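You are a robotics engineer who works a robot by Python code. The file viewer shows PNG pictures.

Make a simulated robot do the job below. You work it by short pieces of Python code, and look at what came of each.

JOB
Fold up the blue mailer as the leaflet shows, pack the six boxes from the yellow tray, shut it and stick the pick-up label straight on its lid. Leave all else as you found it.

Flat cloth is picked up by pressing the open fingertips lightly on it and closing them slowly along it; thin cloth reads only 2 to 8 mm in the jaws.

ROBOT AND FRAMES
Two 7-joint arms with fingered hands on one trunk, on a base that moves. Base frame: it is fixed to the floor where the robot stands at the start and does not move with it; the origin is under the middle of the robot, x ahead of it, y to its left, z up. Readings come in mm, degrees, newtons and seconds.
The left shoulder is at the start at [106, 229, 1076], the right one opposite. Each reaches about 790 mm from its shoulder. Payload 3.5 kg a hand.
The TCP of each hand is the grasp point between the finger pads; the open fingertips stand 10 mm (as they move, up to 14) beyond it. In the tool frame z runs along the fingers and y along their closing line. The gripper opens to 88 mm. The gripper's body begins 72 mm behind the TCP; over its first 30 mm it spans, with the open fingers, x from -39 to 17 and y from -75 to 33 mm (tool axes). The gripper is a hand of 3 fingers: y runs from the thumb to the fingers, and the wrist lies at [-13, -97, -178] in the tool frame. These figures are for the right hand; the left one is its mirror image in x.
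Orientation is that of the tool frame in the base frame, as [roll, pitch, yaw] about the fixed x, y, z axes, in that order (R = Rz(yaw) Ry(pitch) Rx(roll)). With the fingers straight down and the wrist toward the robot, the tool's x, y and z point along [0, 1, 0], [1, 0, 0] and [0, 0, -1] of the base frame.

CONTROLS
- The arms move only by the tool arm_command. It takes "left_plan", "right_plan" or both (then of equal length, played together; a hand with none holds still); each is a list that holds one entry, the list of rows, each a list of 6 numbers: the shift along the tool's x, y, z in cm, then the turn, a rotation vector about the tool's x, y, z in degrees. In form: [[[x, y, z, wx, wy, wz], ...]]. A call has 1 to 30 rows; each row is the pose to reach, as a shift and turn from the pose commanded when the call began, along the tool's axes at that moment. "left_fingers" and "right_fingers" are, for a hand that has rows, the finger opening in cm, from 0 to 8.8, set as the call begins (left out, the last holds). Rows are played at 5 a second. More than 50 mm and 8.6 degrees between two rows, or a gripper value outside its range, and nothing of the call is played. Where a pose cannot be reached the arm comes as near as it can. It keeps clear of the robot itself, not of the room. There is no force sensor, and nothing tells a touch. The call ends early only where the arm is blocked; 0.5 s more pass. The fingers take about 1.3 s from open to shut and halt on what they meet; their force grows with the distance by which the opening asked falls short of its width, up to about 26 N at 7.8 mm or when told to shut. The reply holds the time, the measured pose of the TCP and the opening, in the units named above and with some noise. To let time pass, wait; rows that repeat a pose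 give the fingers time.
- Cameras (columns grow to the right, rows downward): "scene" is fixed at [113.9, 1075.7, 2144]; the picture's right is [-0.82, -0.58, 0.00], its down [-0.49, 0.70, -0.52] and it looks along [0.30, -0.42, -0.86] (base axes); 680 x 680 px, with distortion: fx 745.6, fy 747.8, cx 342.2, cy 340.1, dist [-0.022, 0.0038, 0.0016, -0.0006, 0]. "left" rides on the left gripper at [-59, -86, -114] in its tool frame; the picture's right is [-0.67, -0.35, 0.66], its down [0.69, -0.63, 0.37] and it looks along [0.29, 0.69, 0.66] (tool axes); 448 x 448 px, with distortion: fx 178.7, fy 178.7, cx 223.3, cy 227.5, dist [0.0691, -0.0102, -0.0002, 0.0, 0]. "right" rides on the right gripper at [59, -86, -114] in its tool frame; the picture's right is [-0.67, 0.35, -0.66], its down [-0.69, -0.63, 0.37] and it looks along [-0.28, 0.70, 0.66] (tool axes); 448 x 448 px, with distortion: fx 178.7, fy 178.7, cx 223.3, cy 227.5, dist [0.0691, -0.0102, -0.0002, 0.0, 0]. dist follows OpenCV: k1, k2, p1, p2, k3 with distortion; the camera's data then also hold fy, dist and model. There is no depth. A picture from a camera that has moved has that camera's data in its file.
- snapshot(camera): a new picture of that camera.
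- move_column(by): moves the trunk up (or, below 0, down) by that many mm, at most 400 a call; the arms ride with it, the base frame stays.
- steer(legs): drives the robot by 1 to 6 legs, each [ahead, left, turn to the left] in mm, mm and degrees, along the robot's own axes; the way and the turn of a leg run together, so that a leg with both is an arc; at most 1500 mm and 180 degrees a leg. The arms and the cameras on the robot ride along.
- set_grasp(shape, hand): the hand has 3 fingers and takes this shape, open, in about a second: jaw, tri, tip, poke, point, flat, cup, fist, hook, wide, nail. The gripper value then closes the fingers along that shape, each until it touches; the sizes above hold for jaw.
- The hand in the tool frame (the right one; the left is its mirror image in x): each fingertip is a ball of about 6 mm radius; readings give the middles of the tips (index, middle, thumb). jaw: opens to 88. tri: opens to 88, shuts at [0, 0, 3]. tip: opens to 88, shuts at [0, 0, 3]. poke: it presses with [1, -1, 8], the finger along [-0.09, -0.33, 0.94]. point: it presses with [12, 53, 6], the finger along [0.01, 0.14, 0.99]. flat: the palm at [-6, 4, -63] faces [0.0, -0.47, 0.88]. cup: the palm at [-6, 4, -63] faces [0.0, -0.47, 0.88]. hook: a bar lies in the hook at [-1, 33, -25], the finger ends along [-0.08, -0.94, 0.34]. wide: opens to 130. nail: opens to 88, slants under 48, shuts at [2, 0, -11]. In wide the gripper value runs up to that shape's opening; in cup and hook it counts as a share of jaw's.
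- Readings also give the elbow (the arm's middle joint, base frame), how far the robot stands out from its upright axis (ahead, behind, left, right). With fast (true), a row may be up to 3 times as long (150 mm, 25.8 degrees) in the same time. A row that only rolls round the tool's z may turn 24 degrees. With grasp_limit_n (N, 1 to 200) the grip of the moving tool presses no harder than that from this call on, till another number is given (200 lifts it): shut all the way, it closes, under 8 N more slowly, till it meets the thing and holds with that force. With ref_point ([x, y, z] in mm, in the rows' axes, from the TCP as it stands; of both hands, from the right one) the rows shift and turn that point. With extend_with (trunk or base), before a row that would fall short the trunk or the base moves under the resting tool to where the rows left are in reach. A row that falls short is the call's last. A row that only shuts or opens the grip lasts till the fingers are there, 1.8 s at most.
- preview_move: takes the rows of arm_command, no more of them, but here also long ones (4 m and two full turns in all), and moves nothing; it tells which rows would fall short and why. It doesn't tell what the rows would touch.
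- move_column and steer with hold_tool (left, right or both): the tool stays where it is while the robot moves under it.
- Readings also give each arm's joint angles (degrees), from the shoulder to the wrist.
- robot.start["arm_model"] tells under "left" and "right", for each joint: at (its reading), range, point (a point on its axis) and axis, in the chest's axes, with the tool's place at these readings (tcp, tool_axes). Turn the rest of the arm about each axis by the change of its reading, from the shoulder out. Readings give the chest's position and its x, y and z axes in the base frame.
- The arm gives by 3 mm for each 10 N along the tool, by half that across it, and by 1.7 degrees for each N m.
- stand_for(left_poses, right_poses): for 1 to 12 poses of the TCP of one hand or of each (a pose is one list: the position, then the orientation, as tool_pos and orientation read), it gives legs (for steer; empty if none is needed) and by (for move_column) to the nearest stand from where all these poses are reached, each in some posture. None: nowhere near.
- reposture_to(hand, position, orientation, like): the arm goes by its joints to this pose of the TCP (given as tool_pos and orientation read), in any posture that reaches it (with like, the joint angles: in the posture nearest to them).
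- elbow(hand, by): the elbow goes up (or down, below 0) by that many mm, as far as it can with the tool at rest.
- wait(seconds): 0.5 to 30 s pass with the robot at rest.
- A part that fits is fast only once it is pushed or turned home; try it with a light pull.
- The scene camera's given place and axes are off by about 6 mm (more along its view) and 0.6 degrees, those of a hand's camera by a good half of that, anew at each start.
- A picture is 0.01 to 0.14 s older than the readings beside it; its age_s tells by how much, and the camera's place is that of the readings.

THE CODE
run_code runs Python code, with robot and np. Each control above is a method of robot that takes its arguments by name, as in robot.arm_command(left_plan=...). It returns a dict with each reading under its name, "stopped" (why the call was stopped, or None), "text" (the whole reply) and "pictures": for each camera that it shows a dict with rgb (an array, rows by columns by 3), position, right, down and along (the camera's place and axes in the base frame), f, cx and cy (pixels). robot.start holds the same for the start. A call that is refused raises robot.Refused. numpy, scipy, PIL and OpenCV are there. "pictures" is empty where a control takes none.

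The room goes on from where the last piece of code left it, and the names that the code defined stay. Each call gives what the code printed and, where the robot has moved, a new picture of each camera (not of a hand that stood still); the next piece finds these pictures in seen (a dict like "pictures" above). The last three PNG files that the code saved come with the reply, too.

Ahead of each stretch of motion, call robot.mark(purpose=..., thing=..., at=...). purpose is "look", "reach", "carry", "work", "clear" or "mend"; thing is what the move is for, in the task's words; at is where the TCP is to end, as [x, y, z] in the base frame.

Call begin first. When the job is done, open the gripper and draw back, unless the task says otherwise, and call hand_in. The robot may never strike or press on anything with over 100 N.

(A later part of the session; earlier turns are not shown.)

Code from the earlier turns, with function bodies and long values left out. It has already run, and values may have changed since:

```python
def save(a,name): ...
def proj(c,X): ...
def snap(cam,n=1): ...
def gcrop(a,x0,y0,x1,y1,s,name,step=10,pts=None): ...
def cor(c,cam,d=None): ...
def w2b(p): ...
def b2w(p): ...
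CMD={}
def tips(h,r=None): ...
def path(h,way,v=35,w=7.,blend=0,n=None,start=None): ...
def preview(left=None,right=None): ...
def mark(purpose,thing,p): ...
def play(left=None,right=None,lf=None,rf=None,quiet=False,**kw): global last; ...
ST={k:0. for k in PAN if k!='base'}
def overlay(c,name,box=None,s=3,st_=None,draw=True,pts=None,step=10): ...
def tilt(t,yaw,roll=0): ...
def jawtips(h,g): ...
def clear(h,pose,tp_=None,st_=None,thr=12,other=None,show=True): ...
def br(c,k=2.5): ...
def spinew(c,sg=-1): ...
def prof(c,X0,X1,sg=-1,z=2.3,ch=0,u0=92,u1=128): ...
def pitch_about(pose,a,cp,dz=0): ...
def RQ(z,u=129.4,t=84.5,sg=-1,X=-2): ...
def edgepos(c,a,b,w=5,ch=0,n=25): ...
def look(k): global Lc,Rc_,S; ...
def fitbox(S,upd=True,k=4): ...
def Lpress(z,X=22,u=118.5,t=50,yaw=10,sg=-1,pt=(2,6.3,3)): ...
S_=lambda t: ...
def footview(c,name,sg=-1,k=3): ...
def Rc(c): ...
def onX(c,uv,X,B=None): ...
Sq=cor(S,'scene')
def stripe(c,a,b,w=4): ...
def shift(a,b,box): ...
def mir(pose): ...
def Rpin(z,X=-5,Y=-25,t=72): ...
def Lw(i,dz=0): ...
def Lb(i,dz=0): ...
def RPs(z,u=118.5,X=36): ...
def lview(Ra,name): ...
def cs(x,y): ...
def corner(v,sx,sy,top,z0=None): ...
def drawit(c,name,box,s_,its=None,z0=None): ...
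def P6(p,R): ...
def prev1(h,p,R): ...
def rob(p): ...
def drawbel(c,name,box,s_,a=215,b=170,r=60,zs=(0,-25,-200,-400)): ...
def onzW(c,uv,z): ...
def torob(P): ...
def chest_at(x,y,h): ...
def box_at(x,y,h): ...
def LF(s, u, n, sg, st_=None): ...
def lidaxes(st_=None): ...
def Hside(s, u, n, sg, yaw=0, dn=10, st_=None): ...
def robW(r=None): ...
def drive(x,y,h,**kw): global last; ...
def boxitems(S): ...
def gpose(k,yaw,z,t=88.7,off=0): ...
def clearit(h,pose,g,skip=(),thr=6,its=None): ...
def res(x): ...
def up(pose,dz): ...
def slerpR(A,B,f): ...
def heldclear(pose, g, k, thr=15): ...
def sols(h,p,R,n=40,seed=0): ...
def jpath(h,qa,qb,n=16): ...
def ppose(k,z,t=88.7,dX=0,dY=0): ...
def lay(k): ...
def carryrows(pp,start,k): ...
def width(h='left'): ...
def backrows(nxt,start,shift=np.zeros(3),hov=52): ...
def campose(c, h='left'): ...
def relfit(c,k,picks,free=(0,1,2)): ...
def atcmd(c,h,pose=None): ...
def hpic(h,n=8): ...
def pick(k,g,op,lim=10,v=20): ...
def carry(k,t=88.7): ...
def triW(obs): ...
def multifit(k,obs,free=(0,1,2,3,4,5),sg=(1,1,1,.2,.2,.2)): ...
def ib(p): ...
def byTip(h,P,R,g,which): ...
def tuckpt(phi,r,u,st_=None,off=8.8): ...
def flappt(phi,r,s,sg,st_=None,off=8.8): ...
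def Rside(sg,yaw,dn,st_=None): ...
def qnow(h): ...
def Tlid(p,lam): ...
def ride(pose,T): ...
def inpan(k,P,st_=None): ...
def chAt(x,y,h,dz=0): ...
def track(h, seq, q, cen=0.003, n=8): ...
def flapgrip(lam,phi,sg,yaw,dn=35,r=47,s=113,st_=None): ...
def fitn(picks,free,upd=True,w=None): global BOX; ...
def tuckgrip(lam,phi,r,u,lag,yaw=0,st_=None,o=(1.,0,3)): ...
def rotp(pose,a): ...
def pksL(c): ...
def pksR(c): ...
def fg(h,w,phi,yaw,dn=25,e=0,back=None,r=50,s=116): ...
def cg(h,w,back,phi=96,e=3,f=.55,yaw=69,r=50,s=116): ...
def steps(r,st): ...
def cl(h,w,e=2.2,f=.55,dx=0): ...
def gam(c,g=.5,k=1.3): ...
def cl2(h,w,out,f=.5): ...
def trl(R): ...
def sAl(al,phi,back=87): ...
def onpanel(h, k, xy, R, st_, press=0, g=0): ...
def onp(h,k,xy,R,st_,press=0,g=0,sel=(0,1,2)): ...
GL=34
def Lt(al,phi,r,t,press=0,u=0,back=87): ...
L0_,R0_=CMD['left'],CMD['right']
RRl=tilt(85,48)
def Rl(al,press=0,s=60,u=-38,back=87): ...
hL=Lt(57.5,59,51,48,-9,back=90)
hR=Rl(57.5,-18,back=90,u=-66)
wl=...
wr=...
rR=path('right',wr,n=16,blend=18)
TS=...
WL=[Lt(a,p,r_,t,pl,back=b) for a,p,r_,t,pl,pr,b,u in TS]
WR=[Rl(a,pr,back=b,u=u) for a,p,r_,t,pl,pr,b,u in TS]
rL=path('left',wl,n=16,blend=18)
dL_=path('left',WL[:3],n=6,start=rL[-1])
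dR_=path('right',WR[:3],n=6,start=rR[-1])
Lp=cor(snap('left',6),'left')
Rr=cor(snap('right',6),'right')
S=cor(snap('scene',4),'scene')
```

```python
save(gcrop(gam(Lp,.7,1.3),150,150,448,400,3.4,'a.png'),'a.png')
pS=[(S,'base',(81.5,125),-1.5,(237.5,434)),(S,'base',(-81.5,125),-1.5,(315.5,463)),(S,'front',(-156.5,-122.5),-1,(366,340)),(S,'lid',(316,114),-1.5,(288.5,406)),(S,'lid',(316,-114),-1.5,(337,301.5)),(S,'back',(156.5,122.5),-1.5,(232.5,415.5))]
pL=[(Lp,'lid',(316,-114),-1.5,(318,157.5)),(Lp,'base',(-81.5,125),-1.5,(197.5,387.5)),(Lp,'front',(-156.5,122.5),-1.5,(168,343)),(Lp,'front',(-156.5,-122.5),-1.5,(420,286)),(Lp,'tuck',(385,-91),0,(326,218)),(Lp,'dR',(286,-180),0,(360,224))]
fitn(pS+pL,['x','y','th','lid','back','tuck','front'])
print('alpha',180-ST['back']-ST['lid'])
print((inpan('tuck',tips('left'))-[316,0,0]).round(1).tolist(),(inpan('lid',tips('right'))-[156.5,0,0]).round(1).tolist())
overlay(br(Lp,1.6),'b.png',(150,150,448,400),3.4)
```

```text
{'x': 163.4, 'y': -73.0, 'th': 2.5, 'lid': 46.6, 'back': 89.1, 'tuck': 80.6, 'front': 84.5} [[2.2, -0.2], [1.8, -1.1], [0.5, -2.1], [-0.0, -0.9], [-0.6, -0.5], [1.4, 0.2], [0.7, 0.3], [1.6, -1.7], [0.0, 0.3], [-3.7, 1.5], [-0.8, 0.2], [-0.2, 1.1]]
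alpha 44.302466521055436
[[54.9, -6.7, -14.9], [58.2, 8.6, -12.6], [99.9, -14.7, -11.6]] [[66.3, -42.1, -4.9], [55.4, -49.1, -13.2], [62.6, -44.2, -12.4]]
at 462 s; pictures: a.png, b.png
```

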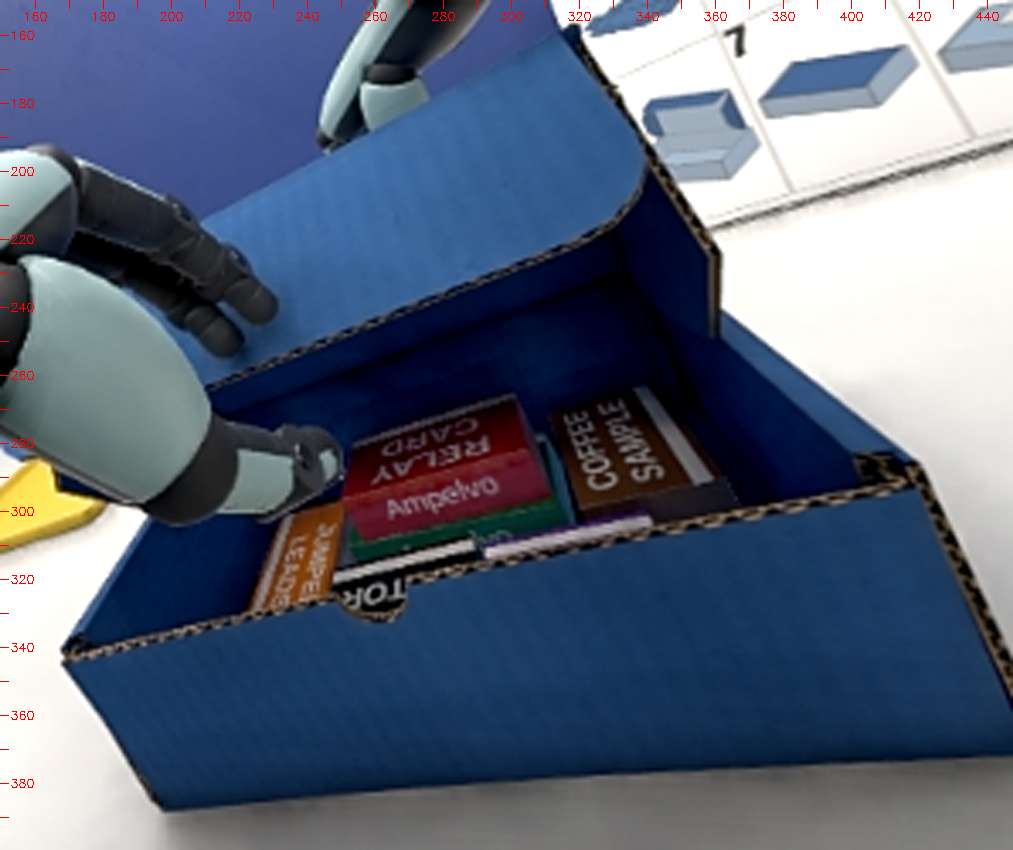

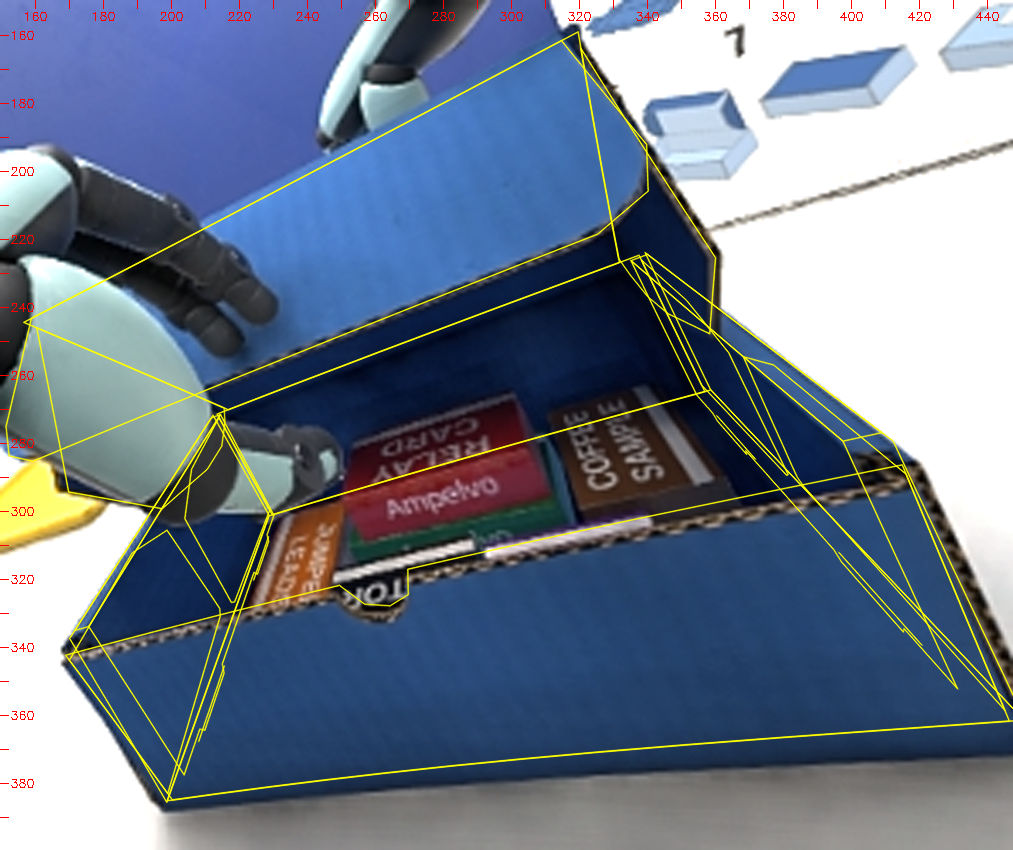

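```python
ST.update(x=163.6,y=-72.7,th=2.3); BOX=[ST['x'],ST['y'],ST['th']]
TS=((36,82,49,42,3,3.5,88.5,-38),(32,93,46,39,5,6,88,-38),(29.5,98,45,37,6,7,87.5,-38))
WL=[Lt(a,p,r_,t,pl,back=b) for a,p,r_,t,pl,pr,b,u in TS]; WR=[Rl(a,pr,back=b,u=u) for a,p,r_,t,pl,pr,b,u in TS]
def lin(h,W,ns):
    out=[]; a=CMD[h]
    for b,n in zip(W,ns):
        out+=[(a[0]+(b[0]-a[0])*k/n,slerpR(a[1],b[1],k/n)) for k in range(1,n+1)]; a=b
    return out
dL_=lin('left',WL,(3,3,2)); dR_=lin('right',WR,(3,3,2))
print([b[0].round().tolist() for b in dL_],[b[0].round().tolist() for b in dR_])
assert 'every row' in preview(left=dL_,right=dR_)
mark('work',"tuck of the mailer's lid",dL_[-1][0])
play(left=dL_,right=dR_)
ST.update(sAl(29.5,98,87.5))
Lp=cor(snap('left',4),'left'); S=cor(snap('scene',4),'scene')
overlay(S,'a.png',(210,270,420,490),4.4); overlay(br(Lp,1.6),'b.png',s=2)
print((inpan('tuck',tips('left'))-[316,0,0]).round(1).tolist(),(inpan('lid',tips('right'))-[156.5,0,0]).round(1).tolist())
```

```text
[[61.0, -85.0, 144.0], [61.0, -85.0, 135.0], [61.0, -85.0, 127.0], [64.0, -85.0, 121.0], [67.0, -85.0, 115.0], [69.0, -85.0, 109.0], [71.0, -85.0, 104.0], [74.0, -85.0, 100.0]] [[208.0, -111.0, 127.0], [205.0, -110.0, 124.0], [203.0, -110.0, 121.0], [202.0, -110.0, 119.0], [200.0, -110.0, 117.0], [199.0, -110.0, 116.0], [198.0, -110.0, 114.0], [198.0, -110.0, 112.0]]
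every row is in reach
t 466.5 rows 8
left W[ 73.1 -87.   99.4] gap 34.5 q[  54   15  -63  124    0 -131  132] dev [-0.5 -1.9 -0.5] rot [ 0.2 -0.1  0.4]
    tipsW [[89.3, -84.7, 115.3], [89.1, -71.5, 110.8], [61.2, -95.2, 82.1]] tool [[-5.4, 22.0, 2.7], [8.5, 23.4, 3.2], [0.0, -22.4, 2.3]]
right W[ 195.2 -111.6  116.9] gap 0.0 q[108  55 -86  94 101 -47  31] dev [-2.4 -1.5  4.5] rot [ 0.4 -0.3 -0.3]
    tipsW [[191.2, -108.8, 115.1], [203.5, -115.5, 114.5], [198.2, -110.3, 117.4]] tool [[4.8, -0.8, 1.7], [-8.8, 2.5, 2.6], [-1.4, 3.0, -0.3]]
[[44.0, -9.0, -4.9], [48.0, 4.2, -2.9], [85.4, -18.4, -19.2]] [[70.3, -37.2, -5.2], [59.5, -44.3, -10.6], [65.4, -39.0, -10.7]]
at 468 s; pictures: scene, right, left, a.png, b.png
```

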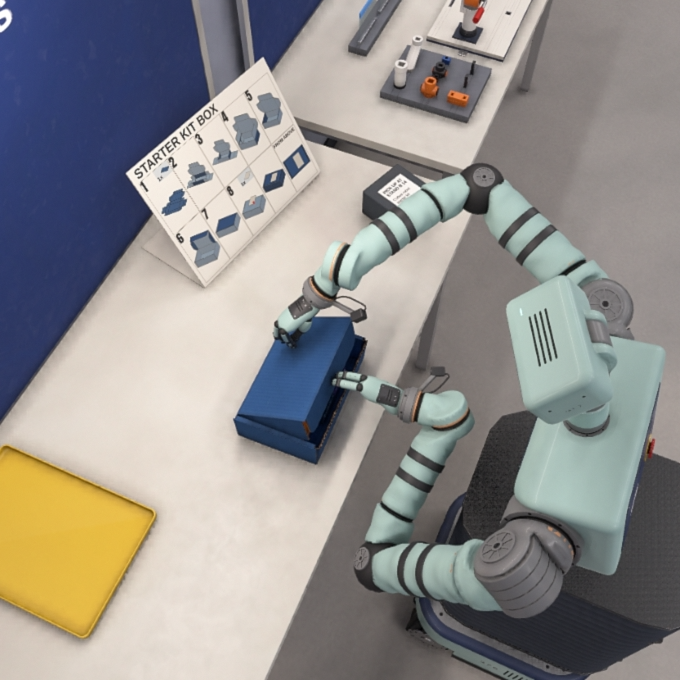

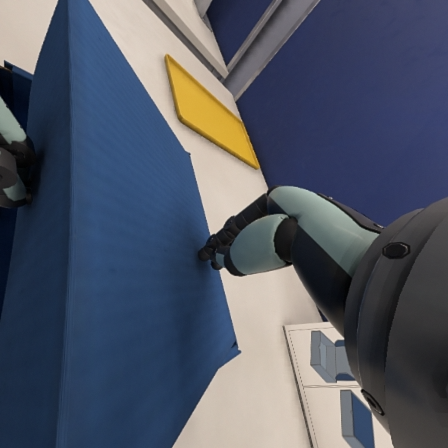

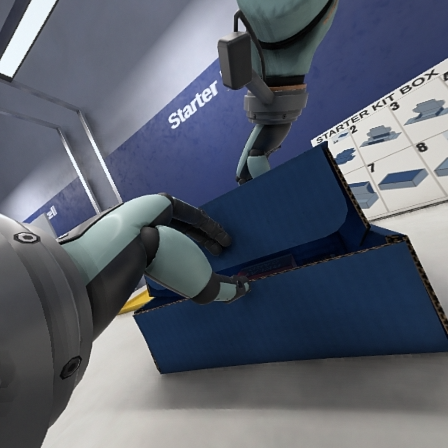

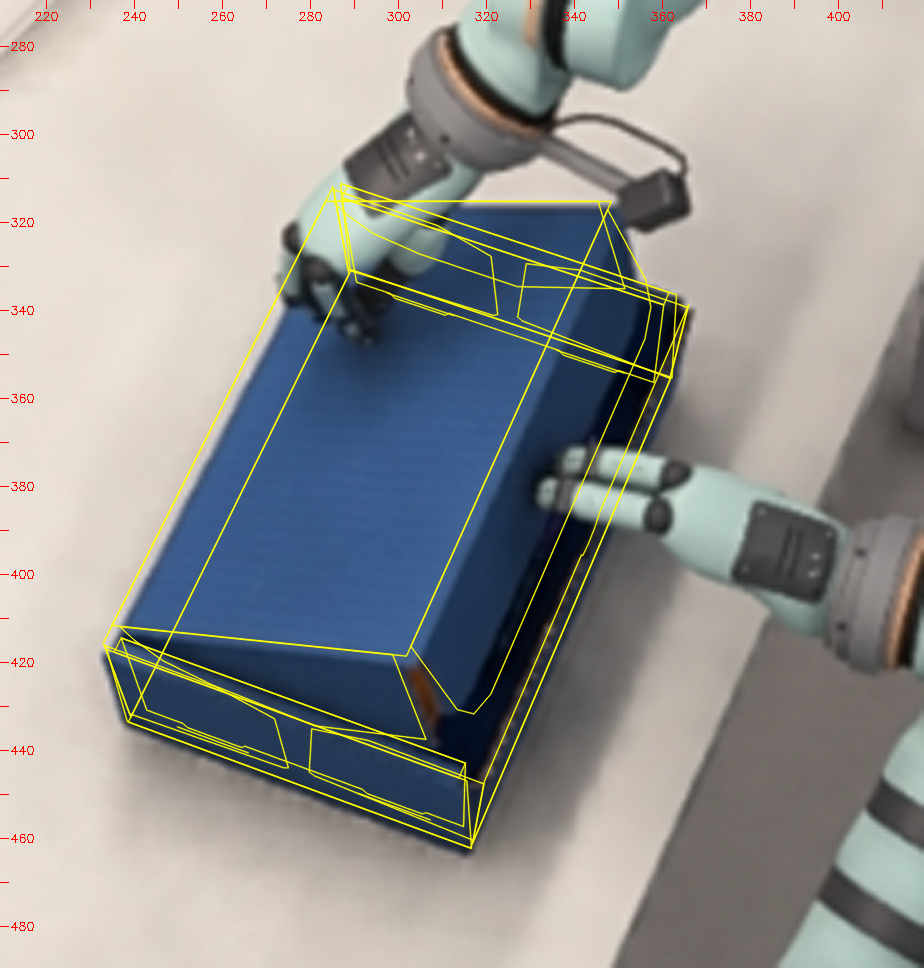

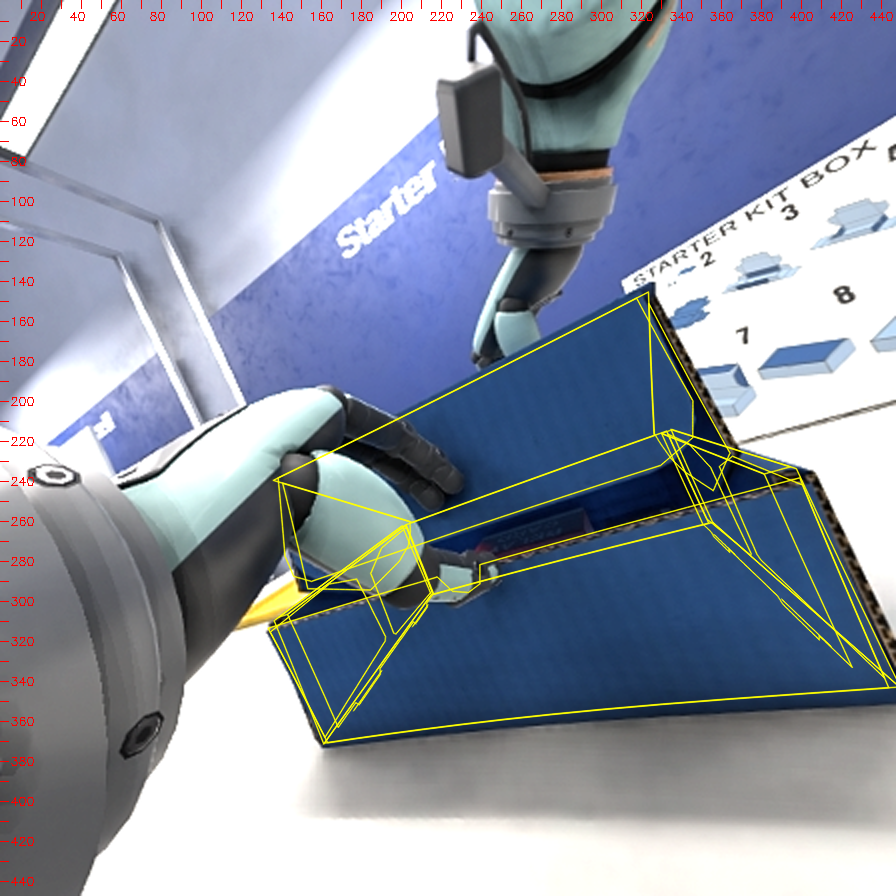

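```python
def Lp_(al,press=0,s=142,u=12,back=88): return onp('left','lid',(156.5+s,u),tilt(68,-12,-18),sAl(al,90,back),press,GL2)
GL2=8
WL=[Lt(25,98,45,36,4.5,back=88),Lt(20.5,97,44,35,3.5,back=88)]; WR=[Rl(25,7,back=88),Rl(20.5,7.5,back=88)]
dL_=lin('left',WL,(2,2)); dR_=lin('right',WR,(2,2))
clear('left',dL_[-1],GL,st_=sAl(20,100,88),thr=8)
e=dL_[-1]; hov=Lp_(13,-14)
up_=path('left',[(e[0]+[-16,0,5],e[1]),(e[0]+[-14,3,48],slerpR(e[1],hov[1],.5)),hov],n=8,blend=10,start=e)
dR2=[dR_[-1]]*2+[Rl(a,8,back=88) for a in(19,17,15,13.5,12.5,12)]
for a,al in zip(up_,(20,20,19,17,15,13.5,12.5,12)): print(a[0].round(),clear('left',a,GL,st_=sAl(al,90,88),thr=6,show=False,other=('right',dR2[-1],jawtips('right',0))))
print(steps(up_,e))
assert 'every row' in preview(left=dL_+up_,right=dR_+dR2)
mark('work',"tuck of the mailer's lid",dL_[-1][0])
play(left=dL_+up_[:2],right=dR_+dR2[:2])
ST.update(sAl(20,92,88))
Lp=cor(snap('left',4),'left'); S=cor(snap('scene',4),'scene')
overlay(S,'a.png',(210,270,420,490),4.4); save(gcrop(gam(Lp,.7,1.4),100,130,448,400,2.9,'b.png'),'b.png')
```

```text
midT-tuck 0, idxT-tuck 1, mid-tuck 2, idx-tuck 2
[ 53. -85.  81.] 
[ 51. -85.  94.] 
[ 52. -84. 108.] 
[ 53. -82. 122.] 
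[ 70. -77. 128.] 
[ 89. -71. 133.] 
[105. -66. 136.] 
[112. -64. 138.] 
(np.float64(20.8), np.float64(5.7))
every row is in reach
t 469.9 rows 6
left W[ 51.5 -84.8  93.6] gap 34.6 q[  51   14  -63  128    2 -134  129] dev [ 0.1 -0.2 -0.5] rot [ 0.3 -0.   0. ]
    tipsW [[71.0, -82.8, 109.3], [68.5, -70.0, 104.6], [38.5, -92.2, 76.7]] tool [[-5.2, 24.2, 4.1], [8.5, 23.4, 3.2], [0.0, -22.4, 2.3]]
right W[ 193.  -111.4  106.6] gap 0.0 q[108  55 -87  95  99 -46  32] dev [ 1.2 -1.1  3.8] rot [ 0.4 -0.3 -0.3]
    tipsW [[188.1, -110.1, 104.6], [200.7, -117.6, 104.5], [198.5, -106.4, 109.3]] tool [[4.5, -2.5, 1.7], [-9.9, 0.4, 2.1], [-0.7, 7.7, -2.0]]
at 472 s; pictures: scene, right, left, a.png, b.png
```

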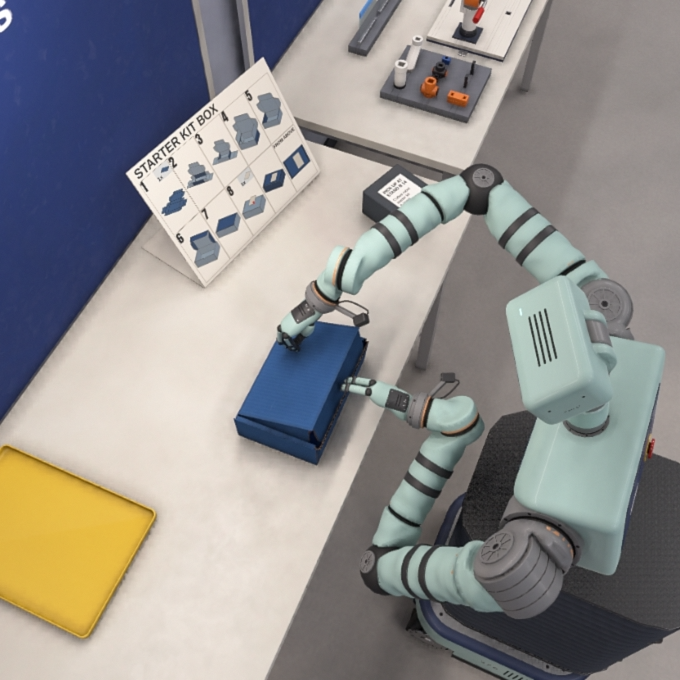

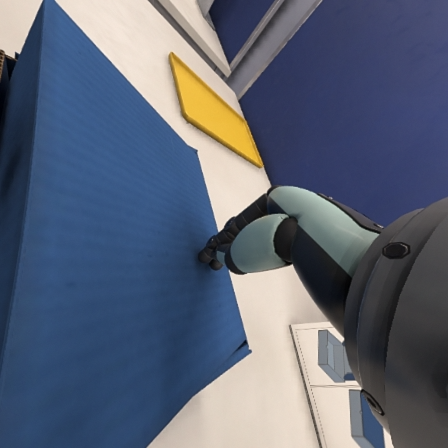

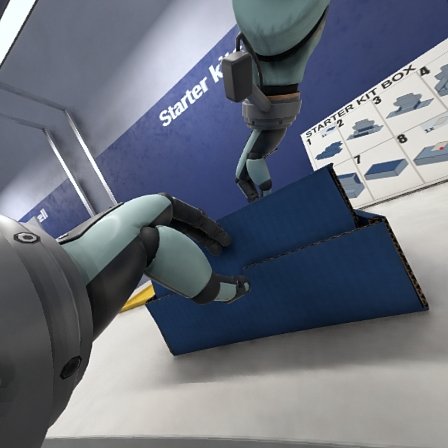

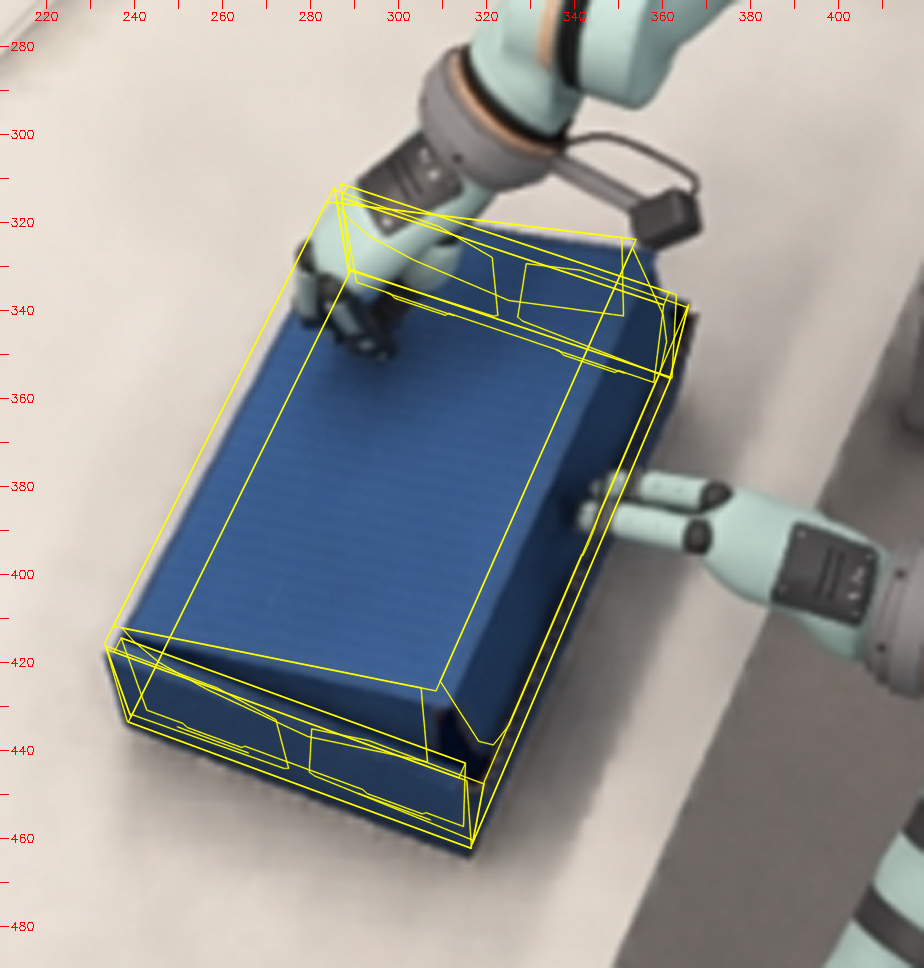

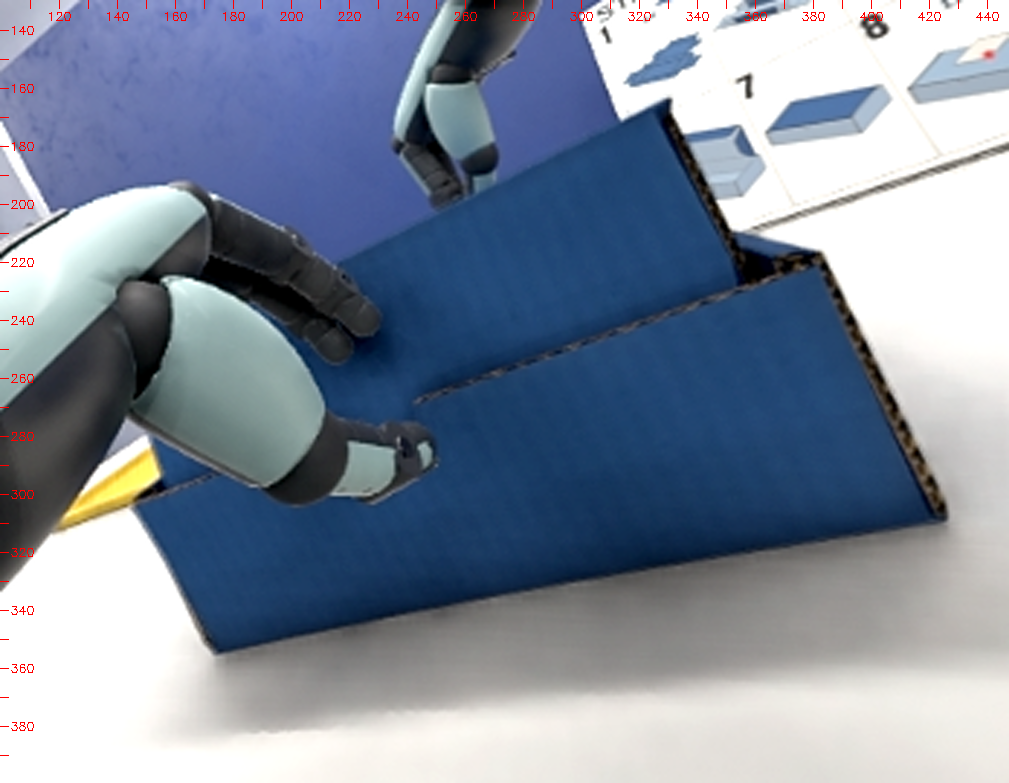

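```python
e=CMD['left']; hov=Lp_(14,-13,back=90.5)
up_=path('left',[(e[0]+[4,3,36],slerpR(e[1],hov[1],.5)),hov],n=6,blend=10)
print([clear('left',a,g_,st_=sAl(al,90,90.5),thr=6,show=False) for a,al,g_ in zip(up_,(17,16,15,14,13,12),(26,16,8,8,8,8))])
dn_=[Lp_(a,p,back=90.5) for a,p in((11,-3),(7.5,1),(4.5,2),(2,2.5),(0,3),(0,4.5))]
dR_=[Rl(a,p,back=90.5) for a,p in((19,7),(17.5,7),(16,7),(14.5,7),(13,7),(12,7),(10.5,6.5),(7.5,5),(4.5,4),(2,3),(0,2.5),(0,2.5))]
print(CMD['right'][0].round(),dR_[0][0].round(),dR_[-1][0].round(),dn_[-1][0].round())
print(clear('left',dn_[-1],8,thr=-20,other=('right',dR_[-1],jawtips('right',0)),show=False))
assert 'every row' in preview(left=up_+dn_,right=dR_)
mark('work',"mailer's lid",dn_[-1][0])
play(left=up_+dn_,right=dR_,lf=GL2)
ST.update(sAl(0,85,90.5))
Lp=cor(snap('left',4),'left'); S=cor(snap('scene',4),'scene'); Rr=cor(snap('right',4),'right')
save(gcrop(gam(S,.8,1.3),215,290,390,480,5,'a.png'),'a.png'); save(gcrop(gam(Lp,.7,1.4),100,130,448,448,2.9,'b.png'),'b.png')
print(tips('left').round(1).tolist(),tips('right').round(1).tolist())
```

```text
['', '', '', '', '', '']
[ 192. -110.  103.] [ 188. -110.  102.] [ 183. -111.   85.] [ 98. -65.  86.]

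every row is in reach
t 474.9 rows 12
left W[ 98.3 -63.4  87.5] gap 8.6 q[  52    6  -36  123   34 -139  104] dev [0.3 1.3 1.8] rot [ 0.4 -0.   0.4]
    tipsW [[109.7, -68.0, 87.9], [107.8, -54.0, 87.4], [91.2, -64.5, 82.7]] tool [[-5.6, 10.1, 4.1], [8.5, 9.9, 2.9], [0.1, -8.4, 1.9]]
right W[ 181.9 -112.9   84.8] gap 0.0 q[106  56 -88  98  93 -44  36] dev [-1.5 -2.3  0.1] rot [ 0.2 -0.3 -0.3]
    tipsW [[175.6, -111.7, 83.7], [189.0, -118.5, 82.5], [186.8, -108.6, 87.4]] tool [[5.5, -3.4, 0.7], [-9.0, 0.4, 2.3], [-0.7, 6.7, -2.0]]
[[109.7, -68.0, 87.9], [107.8, -54.0, 87.4], [91.2, -64.5, 82.7]] [[175.6, -111.7, 83.7], [189.0, -118.5, 82.5], [186.8, -108.6, 87.4]]
at 480 s; pictures: scene, right, left, a.png, b.png
```

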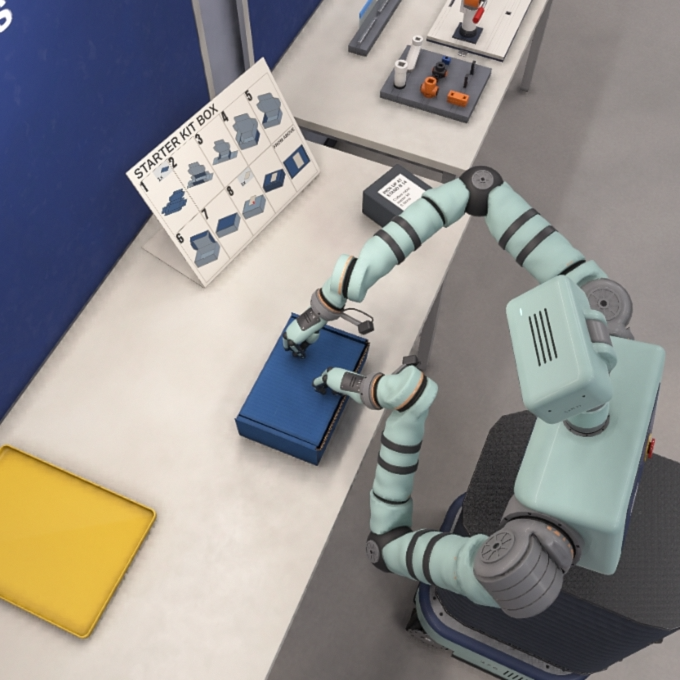

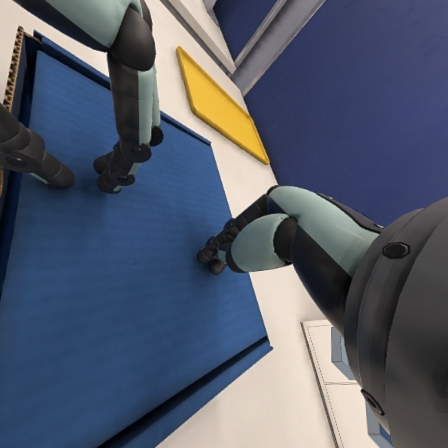

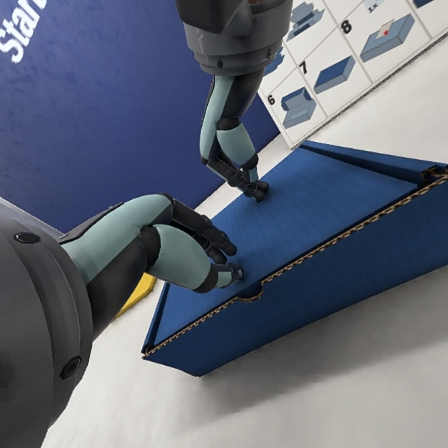

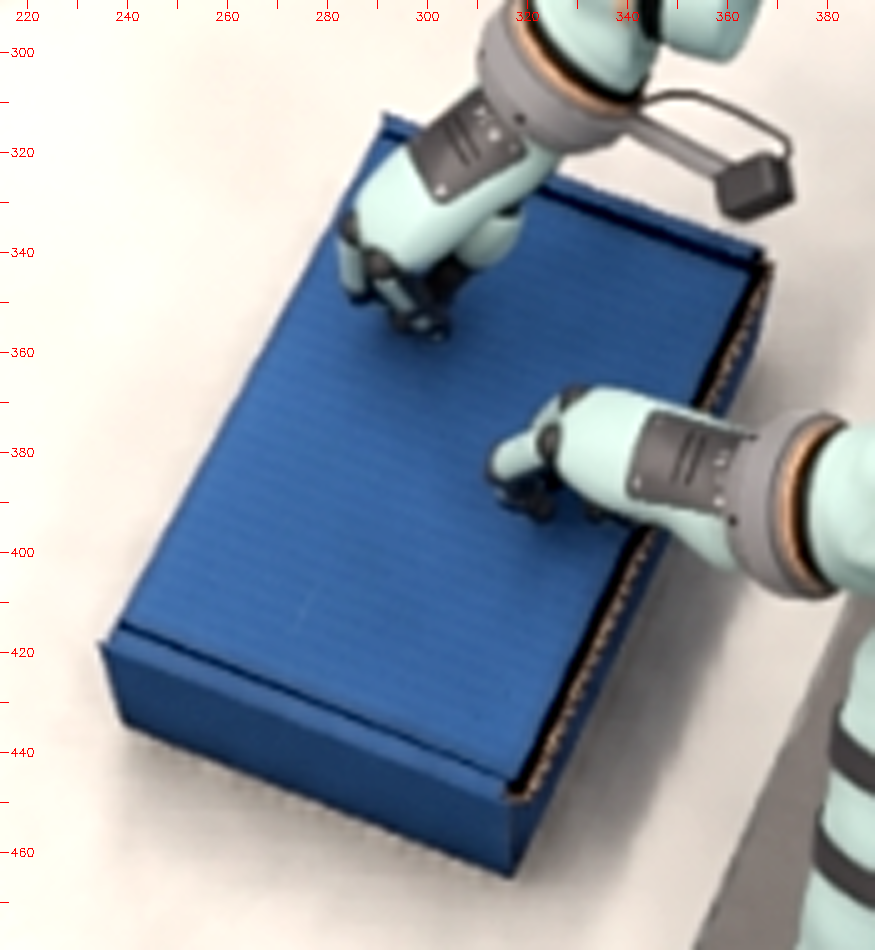

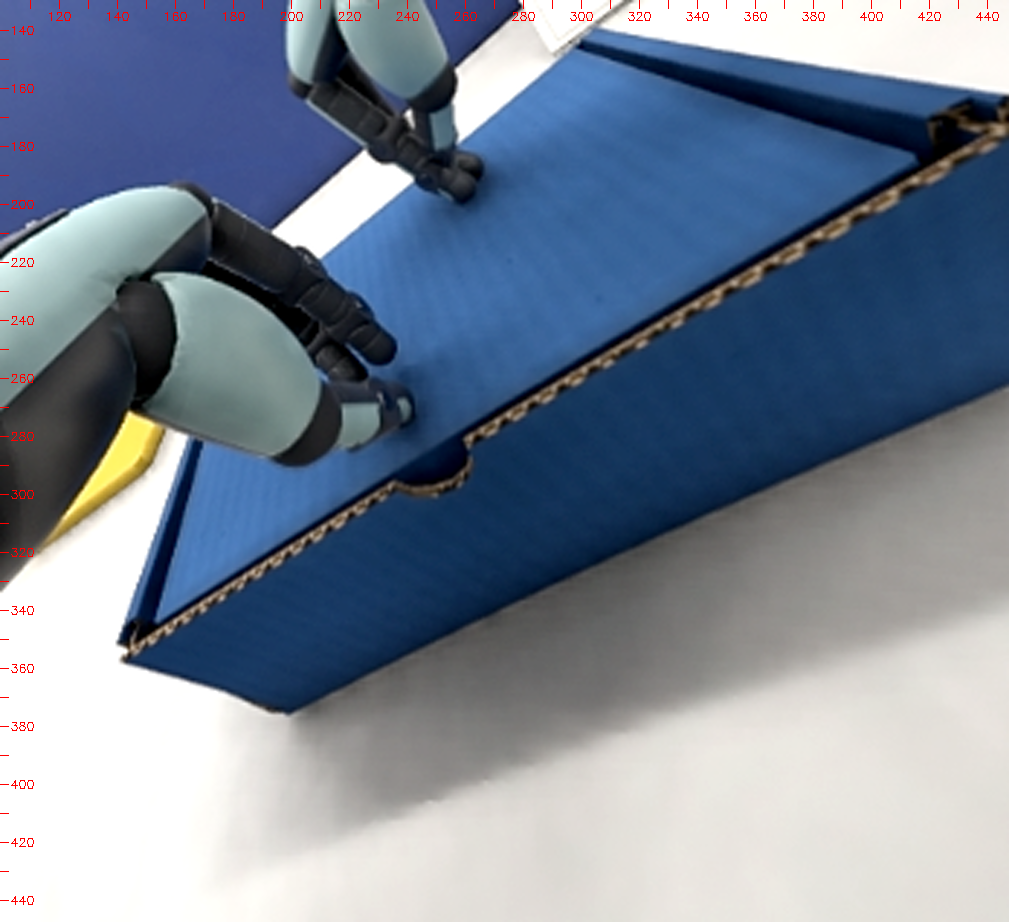

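```python
a,b=CMD['left'],CMD['right']
mark('work',"mailer's lid",a[0]-[0,0,4.5])
play(left=[up(a,-2.5),up(a,-5)],right=[b,up(b,4)])
print(tips('left').round(1).tolist())
mark('clear',"mailer's lid",a[0]+[0,0,16])
play(left=[up(a,0),up(a,5),up(a,11),up(a,16)],right=[up(b,8),up(b,12),up(b,15),up(b,18)])
Lp=cor(snap('left',4),'left'); S=cor(snap('scene',4),'scene'); Rr=cor(snap('right',4),'right')
save(gcrop(gam(S,.8,1.3),215,290,390,480,5,'a.png'),'a.png'); save(gcrop(gam(Lp,.7,1.4),100,130,448,448,2.9,'b.png'),'b.png')
```

```text
t 482.5 rows 2
left W[ 94.9 -65.4  86.1] gap 9.7 q[  52    6  -36  123   34 -139  103] dev [-3.  -0.7  5.4] rot [0.1 0.2 0.6]
    tipsW [[106.3, -69.9, 86.4], [104.4, -55.9, 85.9], [87.8, -66.5, 81.3]] tool [[-5.6, 10.1, 4.1], [8.5, 9.9, 2.9], [0.1, -8.4, 1.9]]
right W[ 182.3 -114.2   89.7] gap 0.0 q[106  56 -88  98  94 -44  35] dev [-1.1 -3.6  1. ] rot [ 0.2 -0.2 -0.4]
    tipsW [[177.5, -111.5, 87.0], [185.1, -124.0, 89.5], [189.1, -110.0, 93.4]] tool [[5.4, -1.4, 2.5], [-8.7, -5.3, -0.3], [-2.2, 8.0, -3.0]]
[[106.3, -69.9, 86.4], [104.4, -55.9, 85.9], [87.8, -66.5, 81.3]]
t 484.8 rows 4
left W[ 97.  -66.1 100.5] gap 7.5 q[  53    4  -35  123   36 -143  103] dev [-0.9 -1.4 -1.2] rot [0.3 0.1 0.6]
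    tipsW [[108.4, -70.7, 100.8], [106.5, -56.7, 100.3], [87.2, -67.7, 93.4]] tool [[-5.6, 10.1, 4.1], [8.5, 9.9, 2.9], [0.1, -11.8, 3.1]]
right W[ 183.6 -114.   101.9] gap 0.0 q[107  56 -87  98  96 -46  35] dev [ 0.2 -3.3 -0.8] rot [ 0.2 -0.2 -0.4]
    tipsW [[178.9, -111.2, 99.2], [185.5, -124.8, 102.6], [189.7, -110.0, 103.9]] tool [[5.4, -1.4, 2.5], [-8.6, -6.6, -1.4], [-1.8, 7.2, -1.4]]
at 490 s; pictures: scene, right, left, a.png, b.png
```

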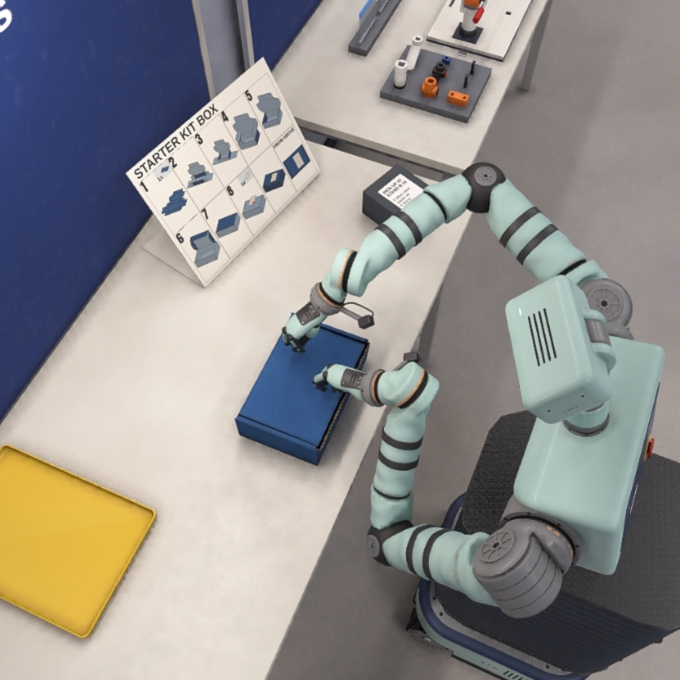

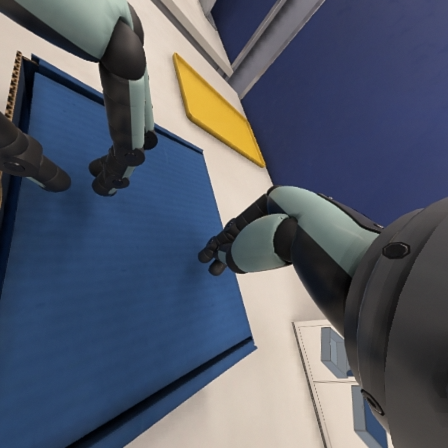

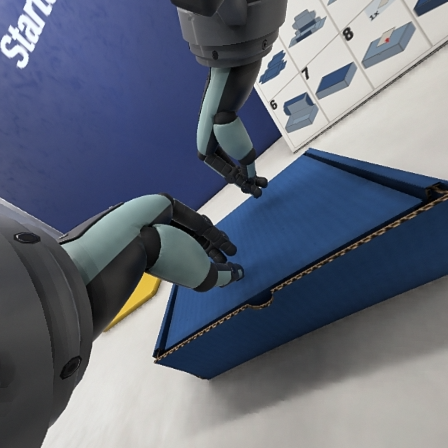

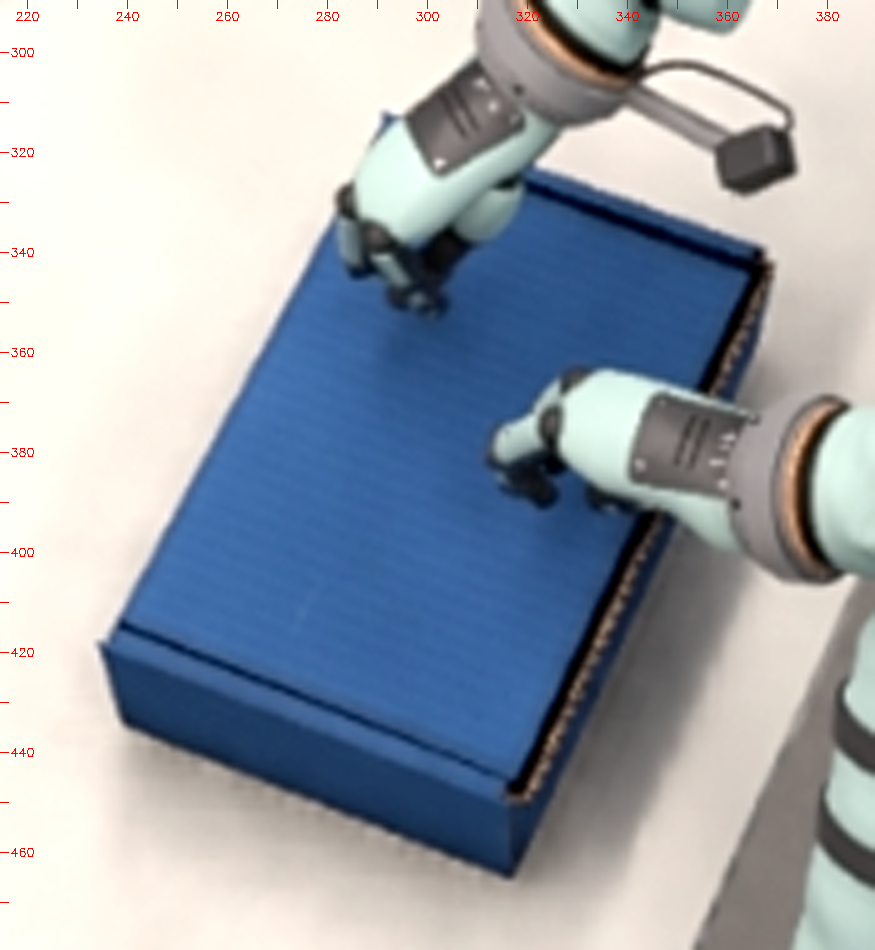

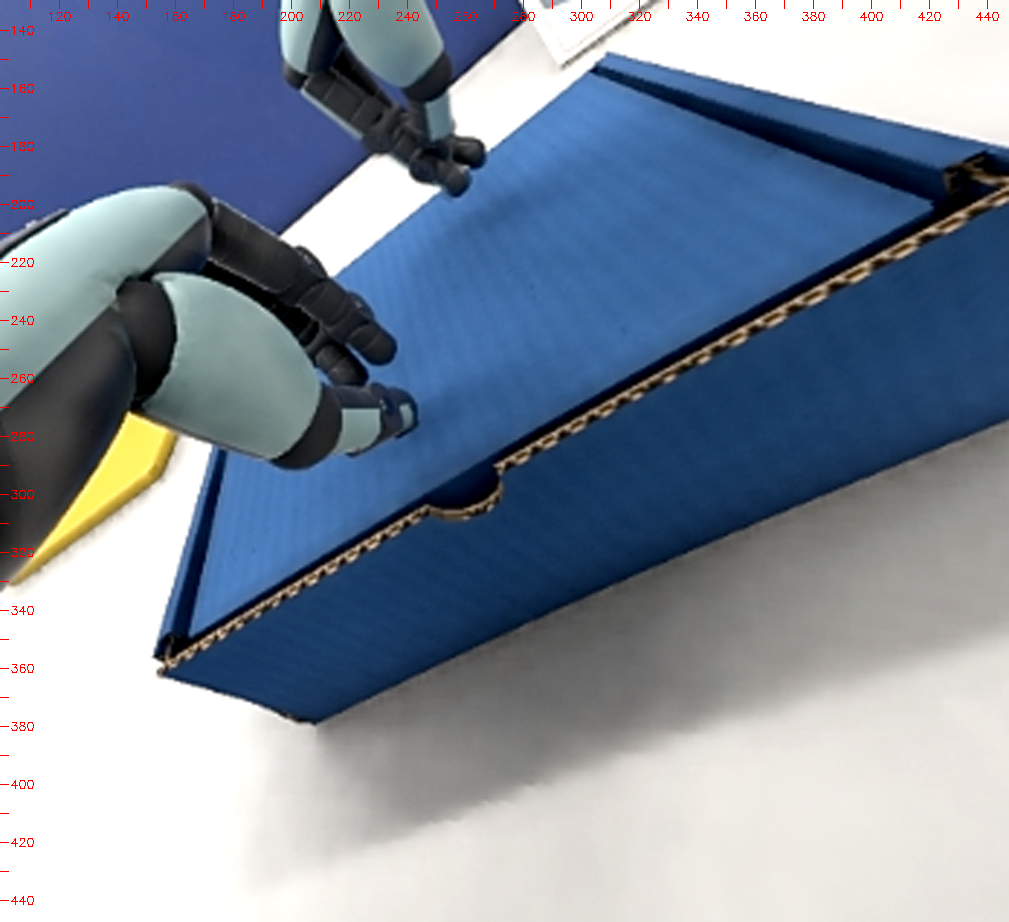

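```python
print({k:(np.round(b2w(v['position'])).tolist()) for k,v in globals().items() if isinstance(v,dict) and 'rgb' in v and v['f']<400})
save(gcrop(Sq['rgb'],350,155,455,250,10,'a.png'),'a.png')
print(list(robot.start['pictures']))
for k in ('left','right'):
    c=robot.start['pictures'][k]; print(k,b2w(c['position']).round(),proj(c,w2b(np.array([170.,-610,74]))))
```

```text
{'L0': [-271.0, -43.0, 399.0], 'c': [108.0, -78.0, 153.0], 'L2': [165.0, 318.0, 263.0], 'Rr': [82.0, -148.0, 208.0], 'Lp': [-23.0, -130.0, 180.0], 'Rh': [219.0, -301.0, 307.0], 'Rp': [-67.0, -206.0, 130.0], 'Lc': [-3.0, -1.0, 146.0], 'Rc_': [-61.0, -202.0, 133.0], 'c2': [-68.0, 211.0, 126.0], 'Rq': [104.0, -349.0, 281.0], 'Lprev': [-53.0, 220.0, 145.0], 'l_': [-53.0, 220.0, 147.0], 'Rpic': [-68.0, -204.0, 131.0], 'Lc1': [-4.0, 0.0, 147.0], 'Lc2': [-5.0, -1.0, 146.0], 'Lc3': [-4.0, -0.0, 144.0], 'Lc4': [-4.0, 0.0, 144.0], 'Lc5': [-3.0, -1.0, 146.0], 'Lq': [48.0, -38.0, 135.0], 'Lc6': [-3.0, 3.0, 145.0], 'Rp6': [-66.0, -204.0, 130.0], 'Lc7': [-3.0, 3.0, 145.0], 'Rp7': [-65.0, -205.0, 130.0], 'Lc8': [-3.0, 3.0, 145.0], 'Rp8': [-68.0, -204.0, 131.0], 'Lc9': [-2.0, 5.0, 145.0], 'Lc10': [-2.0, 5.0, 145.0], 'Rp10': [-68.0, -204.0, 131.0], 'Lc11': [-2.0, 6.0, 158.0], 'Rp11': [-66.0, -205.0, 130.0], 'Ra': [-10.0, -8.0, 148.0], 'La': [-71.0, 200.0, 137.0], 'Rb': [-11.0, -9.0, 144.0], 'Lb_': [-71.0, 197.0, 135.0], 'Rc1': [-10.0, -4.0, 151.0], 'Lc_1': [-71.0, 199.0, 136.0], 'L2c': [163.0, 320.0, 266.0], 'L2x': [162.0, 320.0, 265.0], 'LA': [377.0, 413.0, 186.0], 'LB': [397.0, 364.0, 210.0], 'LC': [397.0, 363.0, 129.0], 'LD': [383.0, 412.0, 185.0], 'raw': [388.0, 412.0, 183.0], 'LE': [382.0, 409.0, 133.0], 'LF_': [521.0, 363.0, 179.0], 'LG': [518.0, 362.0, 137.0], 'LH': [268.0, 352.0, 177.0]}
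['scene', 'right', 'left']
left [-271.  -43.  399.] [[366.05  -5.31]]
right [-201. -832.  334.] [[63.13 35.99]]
at 490 s; pictures: a.png
```

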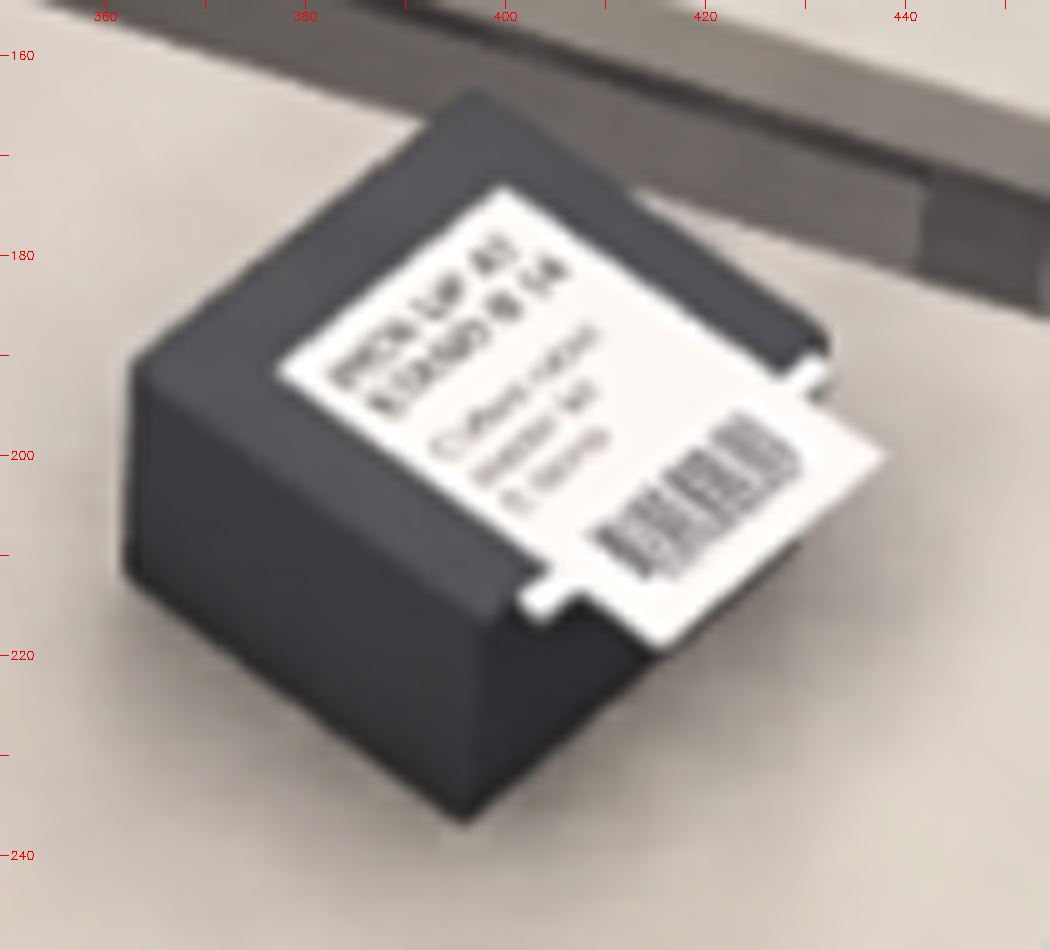

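```python
R0p=cor(robot.start['pictures']['right'],'right'); L0p=cor(robot.start['pictures']['left'],'left')
save(gcrop(R0p['rgb'],20,0,120,80,10,'a.png'),'a.png')
for k in ('Rq','Rp','Rp11','Rp8','Ra','Rc1','LH','LA'):
    c=globals()[k]; q=(w2b(np.array([170.,-610,74]))-c['position'])@Rc(c).T; print(k,q.round(),proj(c,w2b(np.array([170.,-610,74]))).round())
print(np.allclose(Sq['position'],S['position']))
for z in (66,74,82):
    P=onzW(Sq,[(399.6,173),(377.2,191.7),(415.8,219.5),(438.2,200)],z); print(z,P.round(1).tolist(),np.linalg.norm(P-np.roll(P,1,0),axis=1).round(1))
print(onzW(Sq,[(362,212),(396,237)],0).round(1))
for z in (66,70,74,78): print(z,onzW(Sq,[(363,190.5),(398,216.5),(397,163.5),(432,188)],z).round(1).tolist())
```

```text
Rq [310. -56. 126.] [[678. 145.]]
Rp [   9.  439. -171.] [[ 213. -238.]]
Rp11 [   9.  440. -173.] [[ 213. -237.]]
Rp8 [   8.  442. -171.] [[ 215. -238.]]
Ra [  61.  398. -488.] [[200.  76.]]
Rc1 [  59.  402. -490.] [[201.  74.]]
LH [ 783. -405. -410.] [[-152.  422.]]
LA [-493. -317.  871.] [[119. 161.]]
True
66 [[179.1, -643.2, 66.0], [205.1, -570.0, 66.0], [97.1, -529.4, 66.0], [70.7, -602.2, 66.0]] [115.9  77.6 115.4  77.5]
74 [[176.9, -635.9, 74.0], [202.8, -563.2, 74.0], [95.4, -522.8, 74.0], [69.2, -595.2, 74.0]] [115.2  77.1 114.7  77. ]
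82 [[174.7, -628.6, 82.0], [200.4, -556.5, 82.0], [93.7, -516.3, 82.0], [67.6, -588.2, 82.0]] [114.5  76.6 114.   76.5]
[[ 233.8 -554.1    0. ]
 [ 134.5 -517.2    0. ]]
66 [[235.8, -560.5, 66.0], [136.1, -521.6, 66.0], [195.3, -668.3, 66.0], [95.5, -630.1, 66.0]]
70 [[234.6, -557.1, 70.0], [135.1, -518.3, 70.0], [194.1, -664.6, 70.0], [94.6, -626.5, 70.0]]
74 [[233.3, -553.8, 74.0], [134.2, -515.1, 74.0], [193.0, -660.9, 74.0], [93.8, -622.9, 74.0]]
78 [[232.0, -550.4, 78.0], [133.2, -511.8, 78.0], [191.8, -657.2, 78.0], [93.0, -619.4, 78.0]]
at 490 s; pictures: a.png
```

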